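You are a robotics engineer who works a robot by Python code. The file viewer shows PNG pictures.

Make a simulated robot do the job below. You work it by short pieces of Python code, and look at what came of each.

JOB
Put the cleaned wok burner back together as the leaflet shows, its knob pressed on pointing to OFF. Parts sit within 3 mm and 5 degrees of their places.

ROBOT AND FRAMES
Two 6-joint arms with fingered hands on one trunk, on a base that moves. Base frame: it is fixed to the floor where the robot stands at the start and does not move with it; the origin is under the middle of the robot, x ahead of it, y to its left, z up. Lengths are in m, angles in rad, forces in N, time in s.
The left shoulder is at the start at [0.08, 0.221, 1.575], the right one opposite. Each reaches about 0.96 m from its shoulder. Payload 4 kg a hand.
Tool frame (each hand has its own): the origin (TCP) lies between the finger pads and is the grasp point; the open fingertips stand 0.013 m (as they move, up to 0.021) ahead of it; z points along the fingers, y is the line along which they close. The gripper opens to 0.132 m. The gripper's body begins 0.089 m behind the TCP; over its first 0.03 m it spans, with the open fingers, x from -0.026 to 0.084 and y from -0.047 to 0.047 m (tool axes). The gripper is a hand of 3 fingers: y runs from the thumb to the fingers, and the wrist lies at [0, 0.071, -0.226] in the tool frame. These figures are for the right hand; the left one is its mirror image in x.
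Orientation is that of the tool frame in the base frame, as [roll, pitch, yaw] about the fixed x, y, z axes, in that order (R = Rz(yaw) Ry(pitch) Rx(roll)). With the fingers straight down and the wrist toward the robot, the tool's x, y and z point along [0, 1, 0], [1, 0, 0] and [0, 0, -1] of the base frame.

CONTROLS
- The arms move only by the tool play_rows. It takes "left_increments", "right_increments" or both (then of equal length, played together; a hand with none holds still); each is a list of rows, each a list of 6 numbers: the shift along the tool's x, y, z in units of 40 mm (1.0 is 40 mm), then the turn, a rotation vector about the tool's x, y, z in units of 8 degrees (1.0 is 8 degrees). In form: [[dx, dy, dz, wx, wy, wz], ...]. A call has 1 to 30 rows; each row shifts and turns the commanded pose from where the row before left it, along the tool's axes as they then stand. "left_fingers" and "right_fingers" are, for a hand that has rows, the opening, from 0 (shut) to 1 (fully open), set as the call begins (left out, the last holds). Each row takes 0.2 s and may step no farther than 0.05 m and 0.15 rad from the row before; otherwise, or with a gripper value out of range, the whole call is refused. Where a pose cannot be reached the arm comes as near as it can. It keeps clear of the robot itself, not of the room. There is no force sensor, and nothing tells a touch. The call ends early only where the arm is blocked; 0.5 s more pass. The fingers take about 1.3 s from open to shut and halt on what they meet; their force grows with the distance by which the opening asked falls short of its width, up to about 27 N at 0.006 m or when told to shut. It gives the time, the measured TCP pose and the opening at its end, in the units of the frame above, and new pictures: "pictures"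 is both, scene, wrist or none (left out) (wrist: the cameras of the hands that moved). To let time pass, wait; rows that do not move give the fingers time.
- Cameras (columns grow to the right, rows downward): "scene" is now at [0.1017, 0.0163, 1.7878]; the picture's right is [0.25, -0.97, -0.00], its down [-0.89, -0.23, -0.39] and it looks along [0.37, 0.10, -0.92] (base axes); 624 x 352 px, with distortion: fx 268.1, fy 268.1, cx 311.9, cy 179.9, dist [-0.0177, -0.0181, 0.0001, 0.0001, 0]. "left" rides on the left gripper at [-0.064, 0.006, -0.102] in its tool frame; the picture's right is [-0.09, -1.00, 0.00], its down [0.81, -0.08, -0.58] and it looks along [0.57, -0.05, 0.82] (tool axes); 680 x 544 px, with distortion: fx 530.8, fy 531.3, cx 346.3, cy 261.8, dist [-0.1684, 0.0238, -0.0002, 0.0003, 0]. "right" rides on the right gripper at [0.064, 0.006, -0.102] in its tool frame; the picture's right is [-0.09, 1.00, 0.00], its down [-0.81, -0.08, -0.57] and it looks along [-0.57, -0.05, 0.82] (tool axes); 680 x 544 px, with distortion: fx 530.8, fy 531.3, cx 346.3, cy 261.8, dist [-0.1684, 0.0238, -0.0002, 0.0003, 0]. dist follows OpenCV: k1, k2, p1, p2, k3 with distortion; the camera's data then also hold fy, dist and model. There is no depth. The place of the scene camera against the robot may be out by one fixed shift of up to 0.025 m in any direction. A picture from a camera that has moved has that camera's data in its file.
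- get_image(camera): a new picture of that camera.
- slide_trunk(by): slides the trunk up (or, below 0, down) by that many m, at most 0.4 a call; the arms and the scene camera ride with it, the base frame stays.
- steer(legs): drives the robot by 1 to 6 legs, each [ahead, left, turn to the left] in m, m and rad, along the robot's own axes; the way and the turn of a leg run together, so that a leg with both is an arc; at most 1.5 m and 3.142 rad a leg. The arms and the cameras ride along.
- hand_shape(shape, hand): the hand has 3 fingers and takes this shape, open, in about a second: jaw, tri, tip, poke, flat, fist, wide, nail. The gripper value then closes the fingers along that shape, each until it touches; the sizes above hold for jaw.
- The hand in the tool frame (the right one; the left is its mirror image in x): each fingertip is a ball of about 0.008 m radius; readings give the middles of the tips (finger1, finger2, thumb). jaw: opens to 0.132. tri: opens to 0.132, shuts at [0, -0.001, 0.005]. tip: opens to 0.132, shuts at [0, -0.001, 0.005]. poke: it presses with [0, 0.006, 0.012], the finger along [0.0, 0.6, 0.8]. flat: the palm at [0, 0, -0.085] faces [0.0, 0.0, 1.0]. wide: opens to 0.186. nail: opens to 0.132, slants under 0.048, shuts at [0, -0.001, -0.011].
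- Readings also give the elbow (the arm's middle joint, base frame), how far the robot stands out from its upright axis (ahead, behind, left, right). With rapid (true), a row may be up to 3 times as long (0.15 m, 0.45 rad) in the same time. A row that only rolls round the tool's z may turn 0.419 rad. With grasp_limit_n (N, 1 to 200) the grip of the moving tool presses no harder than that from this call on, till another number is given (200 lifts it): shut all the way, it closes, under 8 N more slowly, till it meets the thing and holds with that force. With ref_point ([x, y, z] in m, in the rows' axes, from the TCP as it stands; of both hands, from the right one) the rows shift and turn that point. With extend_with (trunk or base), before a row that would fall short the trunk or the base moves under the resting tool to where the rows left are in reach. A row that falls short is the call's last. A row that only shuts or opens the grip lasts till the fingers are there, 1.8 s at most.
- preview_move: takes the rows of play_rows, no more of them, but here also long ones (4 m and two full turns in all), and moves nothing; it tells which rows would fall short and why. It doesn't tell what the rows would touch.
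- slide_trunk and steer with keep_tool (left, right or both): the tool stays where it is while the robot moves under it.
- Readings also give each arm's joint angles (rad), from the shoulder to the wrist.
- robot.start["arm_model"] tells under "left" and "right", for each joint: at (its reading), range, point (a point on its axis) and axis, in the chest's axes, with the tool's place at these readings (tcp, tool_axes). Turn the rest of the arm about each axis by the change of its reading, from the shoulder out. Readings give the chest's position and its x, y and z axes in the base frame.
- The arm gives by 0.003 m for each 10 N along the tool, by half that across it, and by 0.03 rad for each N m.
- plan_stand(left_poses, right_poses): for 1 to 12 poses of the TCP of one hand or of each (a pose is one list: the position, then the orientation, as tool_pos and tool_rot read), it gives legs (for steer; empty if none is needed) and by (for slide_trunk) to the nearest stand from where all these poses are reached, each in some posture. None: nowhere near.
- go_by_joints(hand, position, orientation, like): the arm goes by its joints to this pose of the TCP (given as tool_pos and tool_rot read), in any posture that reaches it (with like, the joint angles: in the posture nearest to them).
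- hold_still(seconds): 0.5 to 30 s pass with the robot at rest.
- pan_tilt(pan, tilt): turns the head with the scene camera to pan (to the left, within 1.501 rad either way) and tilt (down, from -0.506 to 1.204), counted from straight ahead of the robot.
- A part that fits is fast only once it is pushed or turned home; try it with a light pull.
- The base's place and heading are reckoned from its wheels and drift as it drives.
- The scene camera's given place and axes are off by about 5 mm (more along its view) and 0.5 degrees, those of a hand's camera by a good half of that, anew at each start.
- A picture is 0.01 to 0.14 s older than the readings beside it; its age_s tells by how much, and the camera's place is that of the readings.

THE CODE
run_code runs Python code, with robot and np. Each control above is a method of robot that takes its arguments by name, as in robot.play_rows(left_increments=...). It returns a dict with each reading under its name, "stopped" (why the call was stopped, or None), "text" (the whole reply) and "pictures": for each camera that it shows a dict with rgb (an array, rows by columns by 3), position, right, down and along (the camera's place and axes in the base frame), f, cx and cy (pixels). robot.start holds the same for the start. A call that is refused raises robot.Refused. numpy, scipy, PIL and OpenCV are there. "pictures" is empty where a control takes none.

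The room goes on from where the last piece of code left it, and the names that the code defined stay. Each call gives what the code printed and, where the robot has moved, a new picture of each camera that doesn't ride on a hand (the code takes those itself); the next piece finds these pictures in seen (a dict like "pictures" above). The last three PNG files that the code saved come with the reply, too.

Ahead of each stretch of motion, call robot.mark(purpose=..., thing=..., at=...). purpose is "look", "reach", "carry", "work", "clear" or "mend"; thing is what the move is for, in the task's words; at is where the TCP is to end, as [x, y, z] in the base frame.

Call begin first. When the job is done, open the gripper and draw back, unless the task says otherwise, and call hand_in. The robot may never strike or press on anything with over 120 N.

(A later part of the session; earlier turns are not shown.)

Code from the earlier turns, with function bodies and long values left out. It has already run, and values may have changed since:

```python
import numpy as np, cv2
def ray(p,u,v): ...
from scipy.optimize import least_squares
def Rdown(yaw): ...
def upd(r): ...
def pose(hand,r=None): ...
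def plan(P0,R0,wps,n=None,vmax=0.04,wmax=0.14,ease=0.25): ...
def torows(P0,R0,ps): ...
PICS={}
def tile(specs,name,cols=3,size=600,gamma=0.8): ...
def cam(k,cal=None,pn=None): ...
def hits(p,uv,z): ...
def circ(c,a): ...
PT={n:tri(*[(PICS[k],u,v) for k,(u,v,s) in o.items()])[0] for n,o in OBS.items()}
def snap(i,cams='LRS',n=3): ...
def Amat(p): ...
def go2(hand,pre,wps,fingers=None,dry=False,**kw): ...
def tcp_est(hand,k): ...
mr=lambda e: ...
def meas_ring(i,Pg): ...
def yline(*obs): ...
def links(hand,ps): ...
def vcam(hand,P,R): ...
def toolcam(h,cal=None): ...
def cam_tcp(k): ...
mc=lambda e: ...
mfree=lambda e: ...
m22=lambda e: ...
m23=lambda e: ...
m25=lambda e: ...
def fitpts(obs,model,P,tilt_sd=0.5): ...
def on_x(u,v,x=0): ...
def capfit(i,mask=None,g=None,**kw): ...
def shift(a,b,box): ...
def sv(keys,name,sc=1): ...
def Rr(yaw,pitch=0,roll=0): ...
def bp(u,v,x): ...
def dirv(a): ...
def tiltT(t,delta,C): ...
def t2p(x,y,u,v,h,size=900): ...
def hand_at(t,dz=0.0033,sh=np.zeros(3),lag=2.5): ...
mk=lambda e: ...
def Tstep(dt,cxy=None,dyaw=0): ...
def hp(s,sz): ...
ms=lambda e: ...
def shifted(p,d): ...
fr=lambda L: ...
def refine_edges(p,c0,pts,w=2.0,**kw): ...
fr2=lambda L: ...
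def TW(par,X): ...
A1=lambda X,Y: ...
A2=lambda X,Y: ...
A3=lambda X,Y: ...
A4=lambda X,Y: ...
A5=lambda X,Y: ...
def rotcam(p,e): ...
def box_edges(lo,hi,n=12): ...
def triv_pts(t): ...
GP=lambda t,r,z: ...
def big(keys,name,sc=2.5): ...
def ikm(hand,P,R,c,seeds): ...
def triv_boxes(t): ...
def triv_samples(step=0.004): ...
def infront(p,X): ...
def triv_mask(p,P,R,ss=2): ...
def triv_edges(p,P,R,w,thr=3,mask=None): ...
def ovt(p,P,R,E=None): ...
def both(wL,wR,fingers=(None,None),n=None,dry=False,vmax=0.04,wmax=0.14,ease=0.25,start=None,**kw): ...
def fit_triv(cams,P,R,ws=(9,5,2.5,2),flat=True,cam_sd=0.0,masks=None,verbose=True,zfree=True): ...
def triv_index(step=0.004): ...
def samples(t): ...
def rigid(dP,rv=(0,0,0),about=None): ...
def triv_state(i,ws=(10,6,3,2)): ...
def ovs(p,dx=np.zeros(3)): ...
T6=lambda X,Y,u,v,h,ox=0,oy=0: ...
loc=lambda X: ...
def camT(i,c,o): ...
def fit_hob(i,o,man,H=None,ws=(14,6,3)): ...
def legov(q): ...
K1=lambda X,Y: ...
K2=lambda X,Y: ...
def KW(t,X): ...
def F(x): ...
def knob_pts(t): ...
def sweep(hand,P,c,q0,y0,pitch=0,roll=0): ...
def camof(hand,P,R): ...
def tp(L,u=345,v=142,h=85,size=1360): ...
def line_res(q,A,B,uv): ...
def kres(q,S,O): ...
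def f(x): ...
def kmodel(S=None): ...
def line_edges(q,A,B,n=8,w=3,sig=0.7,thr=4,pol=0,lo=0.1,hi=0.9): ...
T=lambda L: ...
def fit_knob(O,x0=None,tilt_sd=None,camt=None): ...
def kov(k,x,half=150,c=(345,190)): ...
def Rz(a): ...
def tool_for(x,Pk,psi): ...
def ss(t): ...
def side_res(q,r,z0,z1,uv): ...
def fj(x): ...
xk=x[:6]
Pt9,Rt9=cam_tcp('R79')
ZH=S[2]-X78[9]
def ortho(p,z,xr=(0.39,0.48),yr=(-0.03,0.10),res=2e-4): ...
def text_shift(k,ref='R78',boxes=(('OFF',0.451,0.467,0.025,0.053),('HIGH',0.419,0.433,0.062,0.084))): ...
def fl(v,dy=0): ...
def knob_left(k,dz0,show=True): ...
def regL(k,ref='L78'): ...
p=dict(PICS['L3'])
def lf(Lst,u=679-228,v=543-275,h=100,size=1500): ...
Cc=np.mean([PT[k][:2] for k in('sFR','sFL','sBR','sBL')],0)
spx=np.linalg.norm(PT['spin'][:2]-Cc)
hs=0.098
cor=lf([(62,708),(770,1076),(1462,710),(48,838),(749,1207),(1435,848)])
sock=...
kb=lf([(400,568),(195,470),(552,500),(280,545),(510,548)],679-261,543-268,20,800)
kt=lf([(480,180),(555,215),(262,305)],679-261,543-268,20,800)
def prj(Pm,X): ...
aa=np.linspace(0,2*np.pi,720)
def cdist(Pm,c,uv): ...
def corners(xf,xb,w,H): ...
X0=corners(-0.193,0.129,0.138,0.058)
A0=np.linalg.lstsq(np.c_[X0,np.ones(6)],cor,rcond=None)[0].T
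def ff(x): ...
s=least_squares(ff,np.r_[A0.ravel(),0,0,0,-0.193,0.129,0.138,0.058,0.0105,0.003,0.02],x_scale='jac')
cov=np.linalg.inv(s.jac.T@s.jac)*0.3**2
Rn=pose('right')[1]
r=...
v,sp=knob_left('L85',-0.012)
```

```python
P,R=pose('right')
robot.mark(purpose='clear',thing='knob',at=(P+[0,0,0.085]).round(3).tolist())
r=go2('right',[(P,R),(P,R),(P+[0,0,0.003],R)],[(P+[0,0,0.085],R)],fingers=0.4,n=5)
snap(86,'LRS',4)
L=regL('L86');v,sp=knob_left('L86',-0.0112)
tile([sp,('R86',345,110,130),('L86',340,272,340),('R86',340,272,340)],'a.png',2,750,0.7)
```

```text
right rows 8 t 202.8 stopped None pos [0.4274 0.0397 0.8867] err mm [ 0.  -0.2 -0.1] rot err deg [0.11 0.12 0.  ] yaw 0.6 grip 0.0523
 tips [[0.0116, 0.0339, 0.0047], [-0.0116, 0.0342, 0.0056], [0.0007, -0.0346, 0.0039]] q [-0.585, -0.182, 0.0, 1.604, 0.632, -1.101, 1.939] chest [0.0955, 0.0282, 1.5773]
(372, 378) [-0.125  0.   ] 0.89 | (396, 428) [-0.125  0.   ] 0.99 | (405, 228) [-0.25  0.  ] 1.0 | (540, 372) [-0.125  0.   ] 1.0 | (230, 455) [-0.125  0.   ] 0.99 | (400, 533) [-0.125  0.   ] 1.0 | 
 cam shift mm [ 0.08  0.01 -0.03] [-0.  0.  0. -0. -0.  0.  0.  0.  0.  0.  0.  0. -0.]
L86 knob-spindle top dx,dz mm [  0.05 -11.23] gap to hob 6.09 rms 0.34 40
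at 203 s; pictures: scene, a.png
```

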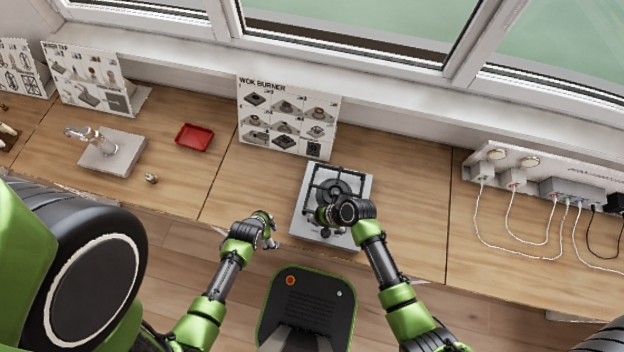

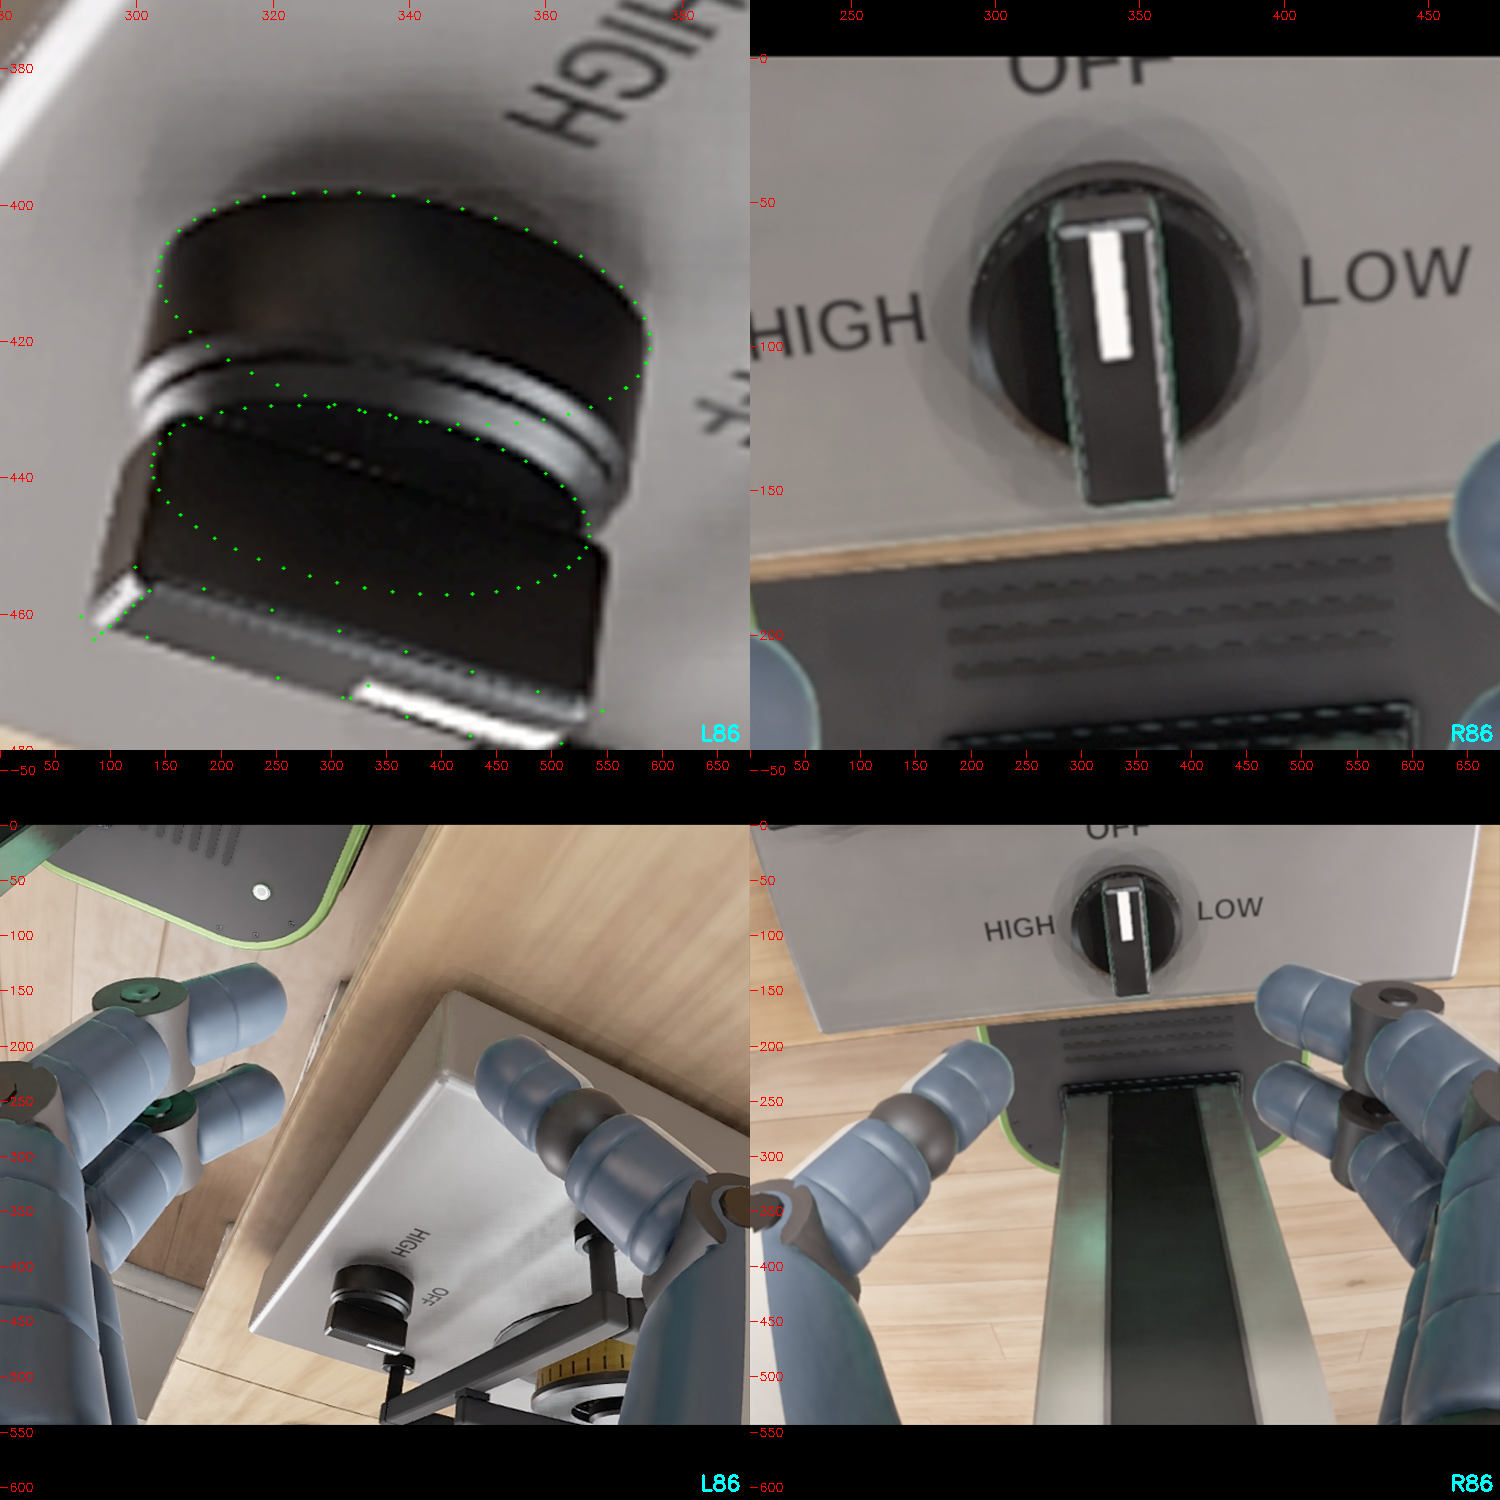

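```python
p=cam('R86');g=p['rgb'].astype(float).mean(2)
m=np.zeros_like(g,bool);m[58:110,328:352]=g[58:110,328:352]>190
vv,uu=np.nonzero(m);X=hits(p,np.c_[uu,vv].astype(float),ZH+0.0061+0.031)[:,:2]
w,V=np.linalg.eigh(np.cov(X.T));d=V[:,1]*np.sign(V[0,1]);print('mark heading',np.degrees(np.arctan2(d[1],d[0])),'centre',X.mean(0))
e=np.vstack([line_edges(p,[0.3895,y0,ZH-0.001],[0.3895,y1,ZH-0.001],10,w=6) for y0,y1 in((0.16,0.07),(0.02,-0.03))])
E=hits(p,e,ZH-0.001);c=np.polyfit(E[:,1],E[:,0],1);print('hob heading',-np.degrees(np.arctan(c[0])),np.std(E[:,0]-np.polyval(c,E[:,1])))
PR,RR=pose('right');PL,RL=pose('left')
wR=[(PR+[-0.03,-0.05,0.035],Rz(-3)@RR),(np.array([0.36,-0.17,0.93]),Rdown(-15))]
wL=[(np.array([0.335,0.27,0.90]),Rr(295,8,-5))]
both(wL,wR,dry=True)
```

```text
mark heading 0.8126956074899508 centre [0.4367271  0.03751856]
hob heading -0.19522172784813416 0.0016024443107848178
left 0 [0.36  0.218 0.825] -70 [ 0.02 -0.54  0.    1.66 -0.01 -0.52 -2.74] 0.0
left 3 [0.346 0.247 0.866] -67 [ 0.14 -0.63  0.    1.83 -0.01 -0.6  -2.83] 0.0
left 6 [0.335 0.27  0.9  ] -65 [ 0.26 -0.69  0.    1.97  0.02 -0.65 -2.94] 0.0
right 0 [0.418 0.027 0.899] 0 [-0.56 -0.23  0.    1.68  0.63 -1.13  1.95] 0.0
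right 3 [ 0.377 -0.071  0.927] -8 [-0.27 -0.46  0.    1.93  0.67 -1.24  1.82] 0.0
right 6 [ 0.36 -0.17  0.93] -15 [ 0.27 -0.54  0.    1.98  0.7  -1.48  1.49] 0.0
7 left hand would fall short: row 6, 7 (row 6: the arm would meet the robot's body; short by 0.006 m and 0.0 rad; no clear posture reaches the last pose from here; it does with the base 0.1 m ahead and 0.0 to the left; it does with the tool turned by [0.105, -0.227, 0.035] rad about the base axes; with extend_with the robot looks for a place from which the rows are in reach)
left fingertips at the last pose, as now bent (base frame): [[0.305, 0.268, 0.895], [0.315, 0.247, 0.899], [0.362, 0.281, 0.893]]
right fingertips at the last pose, as now bent (base frame): [[0.363, -0.207, 0.925], [0.34, -0.201, 0.925], [0.369, -0.137, 0.926]]
at 203 s; pictures: scene
```

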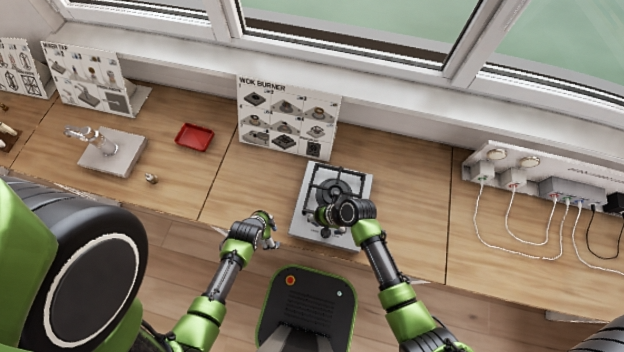

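```python
wL=[(np.array([0.39,0.30,0.90]),Rr(305,5,-5))]
wR=[(PR+[-0.02,-0.05,0.03],Rz(-3)@RR),(np.array([0.385,-0.18,0.92]),Rdown(-15))]
pl_,pr_=plan(PL,RL,wL,n=7),plan(PR,RR,wR,n=7)
tx=robot.preview_move(left_increments=torows(PL,RL,pl_),right_increments=torows(PR,RR,pr_))['text'];print(tx)
if 'every row is in reach' in tx:
    robot.mark(purpose='clear',thing='wok burner',at=[0.385,-0.18,0.92])
    r=both(wL,wR,n=7)
    snap(87,'LRS',3)
    tile([('S87',335,205,70),('L87',340,272,340)],'a.png',2,800,0.8)
```

```text
every row is in reach
left fingertips at the last pose, as now bent (base frame): [[0.36, 0.293, 0.896], [0.374, 0.274, 0.898], [0.414, 0.316, 0.893]]
right fingertips at the last pose, as now bent (base frame): [[0.388, -0.217, 0.915], [0.365, -0.211, 0.915], [0.394, -0.147, 0.916]]
rows 7 t 205.4 stopped None
left [0.3906 0.3016 0.8988] err [ 0.6  1.6 -1.2] [-0.29  0.24  0.02] 0.0395 [[-0.0124, 0.0276, 0.0057], [0.012, 0.0282, 0.0045], [0.0003, -0.0291, 0.0038]] [0.246, -0.538, 0.0, 1.906, -0.197, -0.78, -2.648]
right [ 0.3849 -0.1808  0.9213] err [-0.1 -0.8  1.3] [-0.1  -0.27  0.16] 0.0523 [[0.0116, 0.0339, 0.0047], [-0.0116, 0.0342, 0.0056], [0.0007, -0.0346, 0.0039]] [0.278, -0.466, 0.0, 1.916, 0.702, -1.489, 1.473]
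at 205 s; pictures: scene, a.png
```

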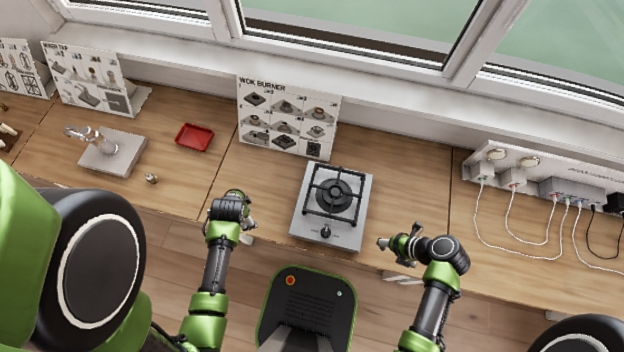

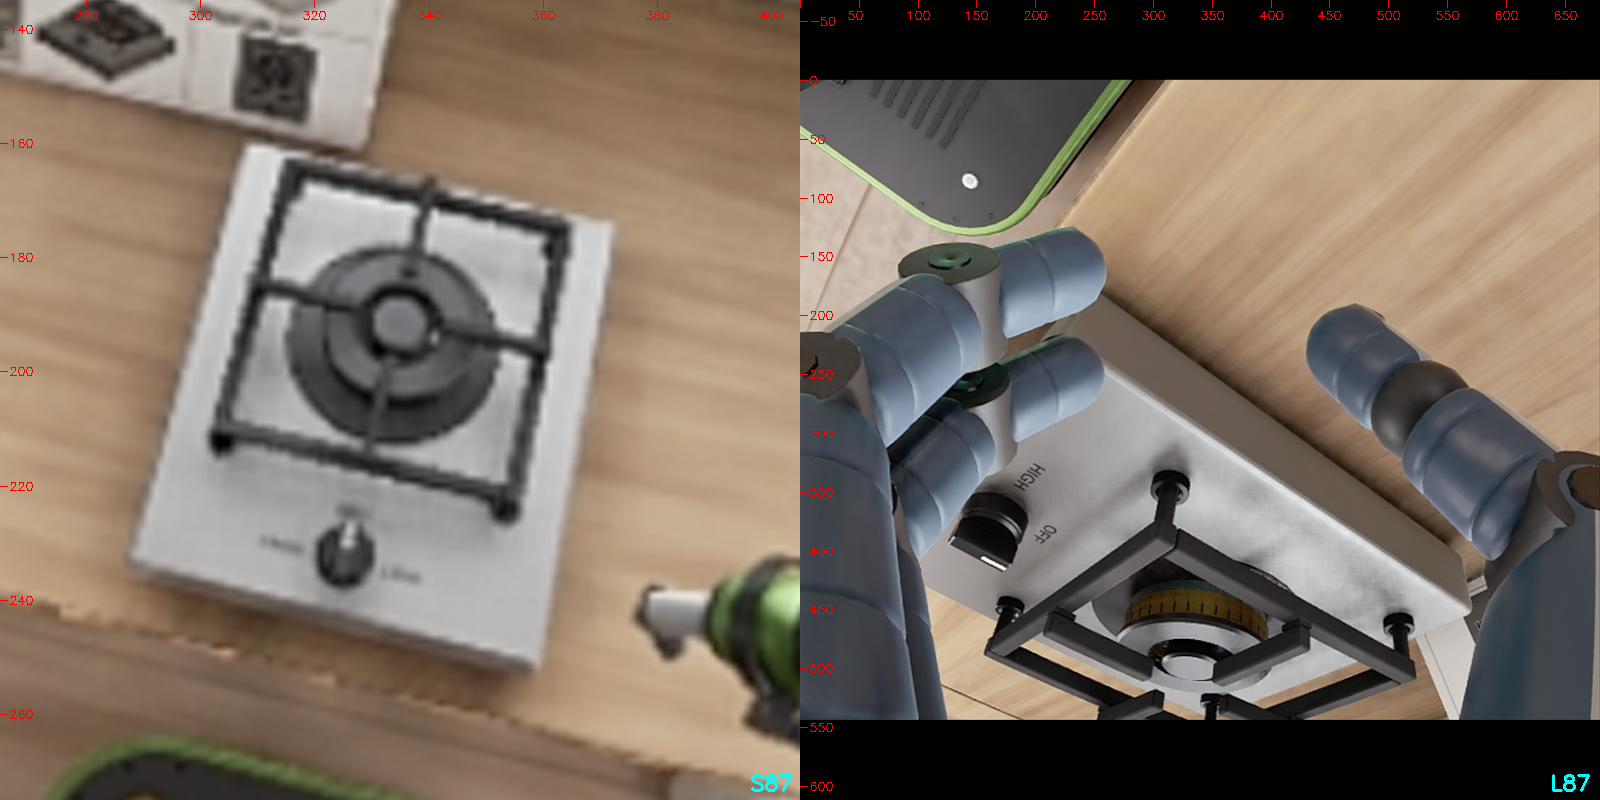

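Request:
hand_in()

```text
Handed in.
```

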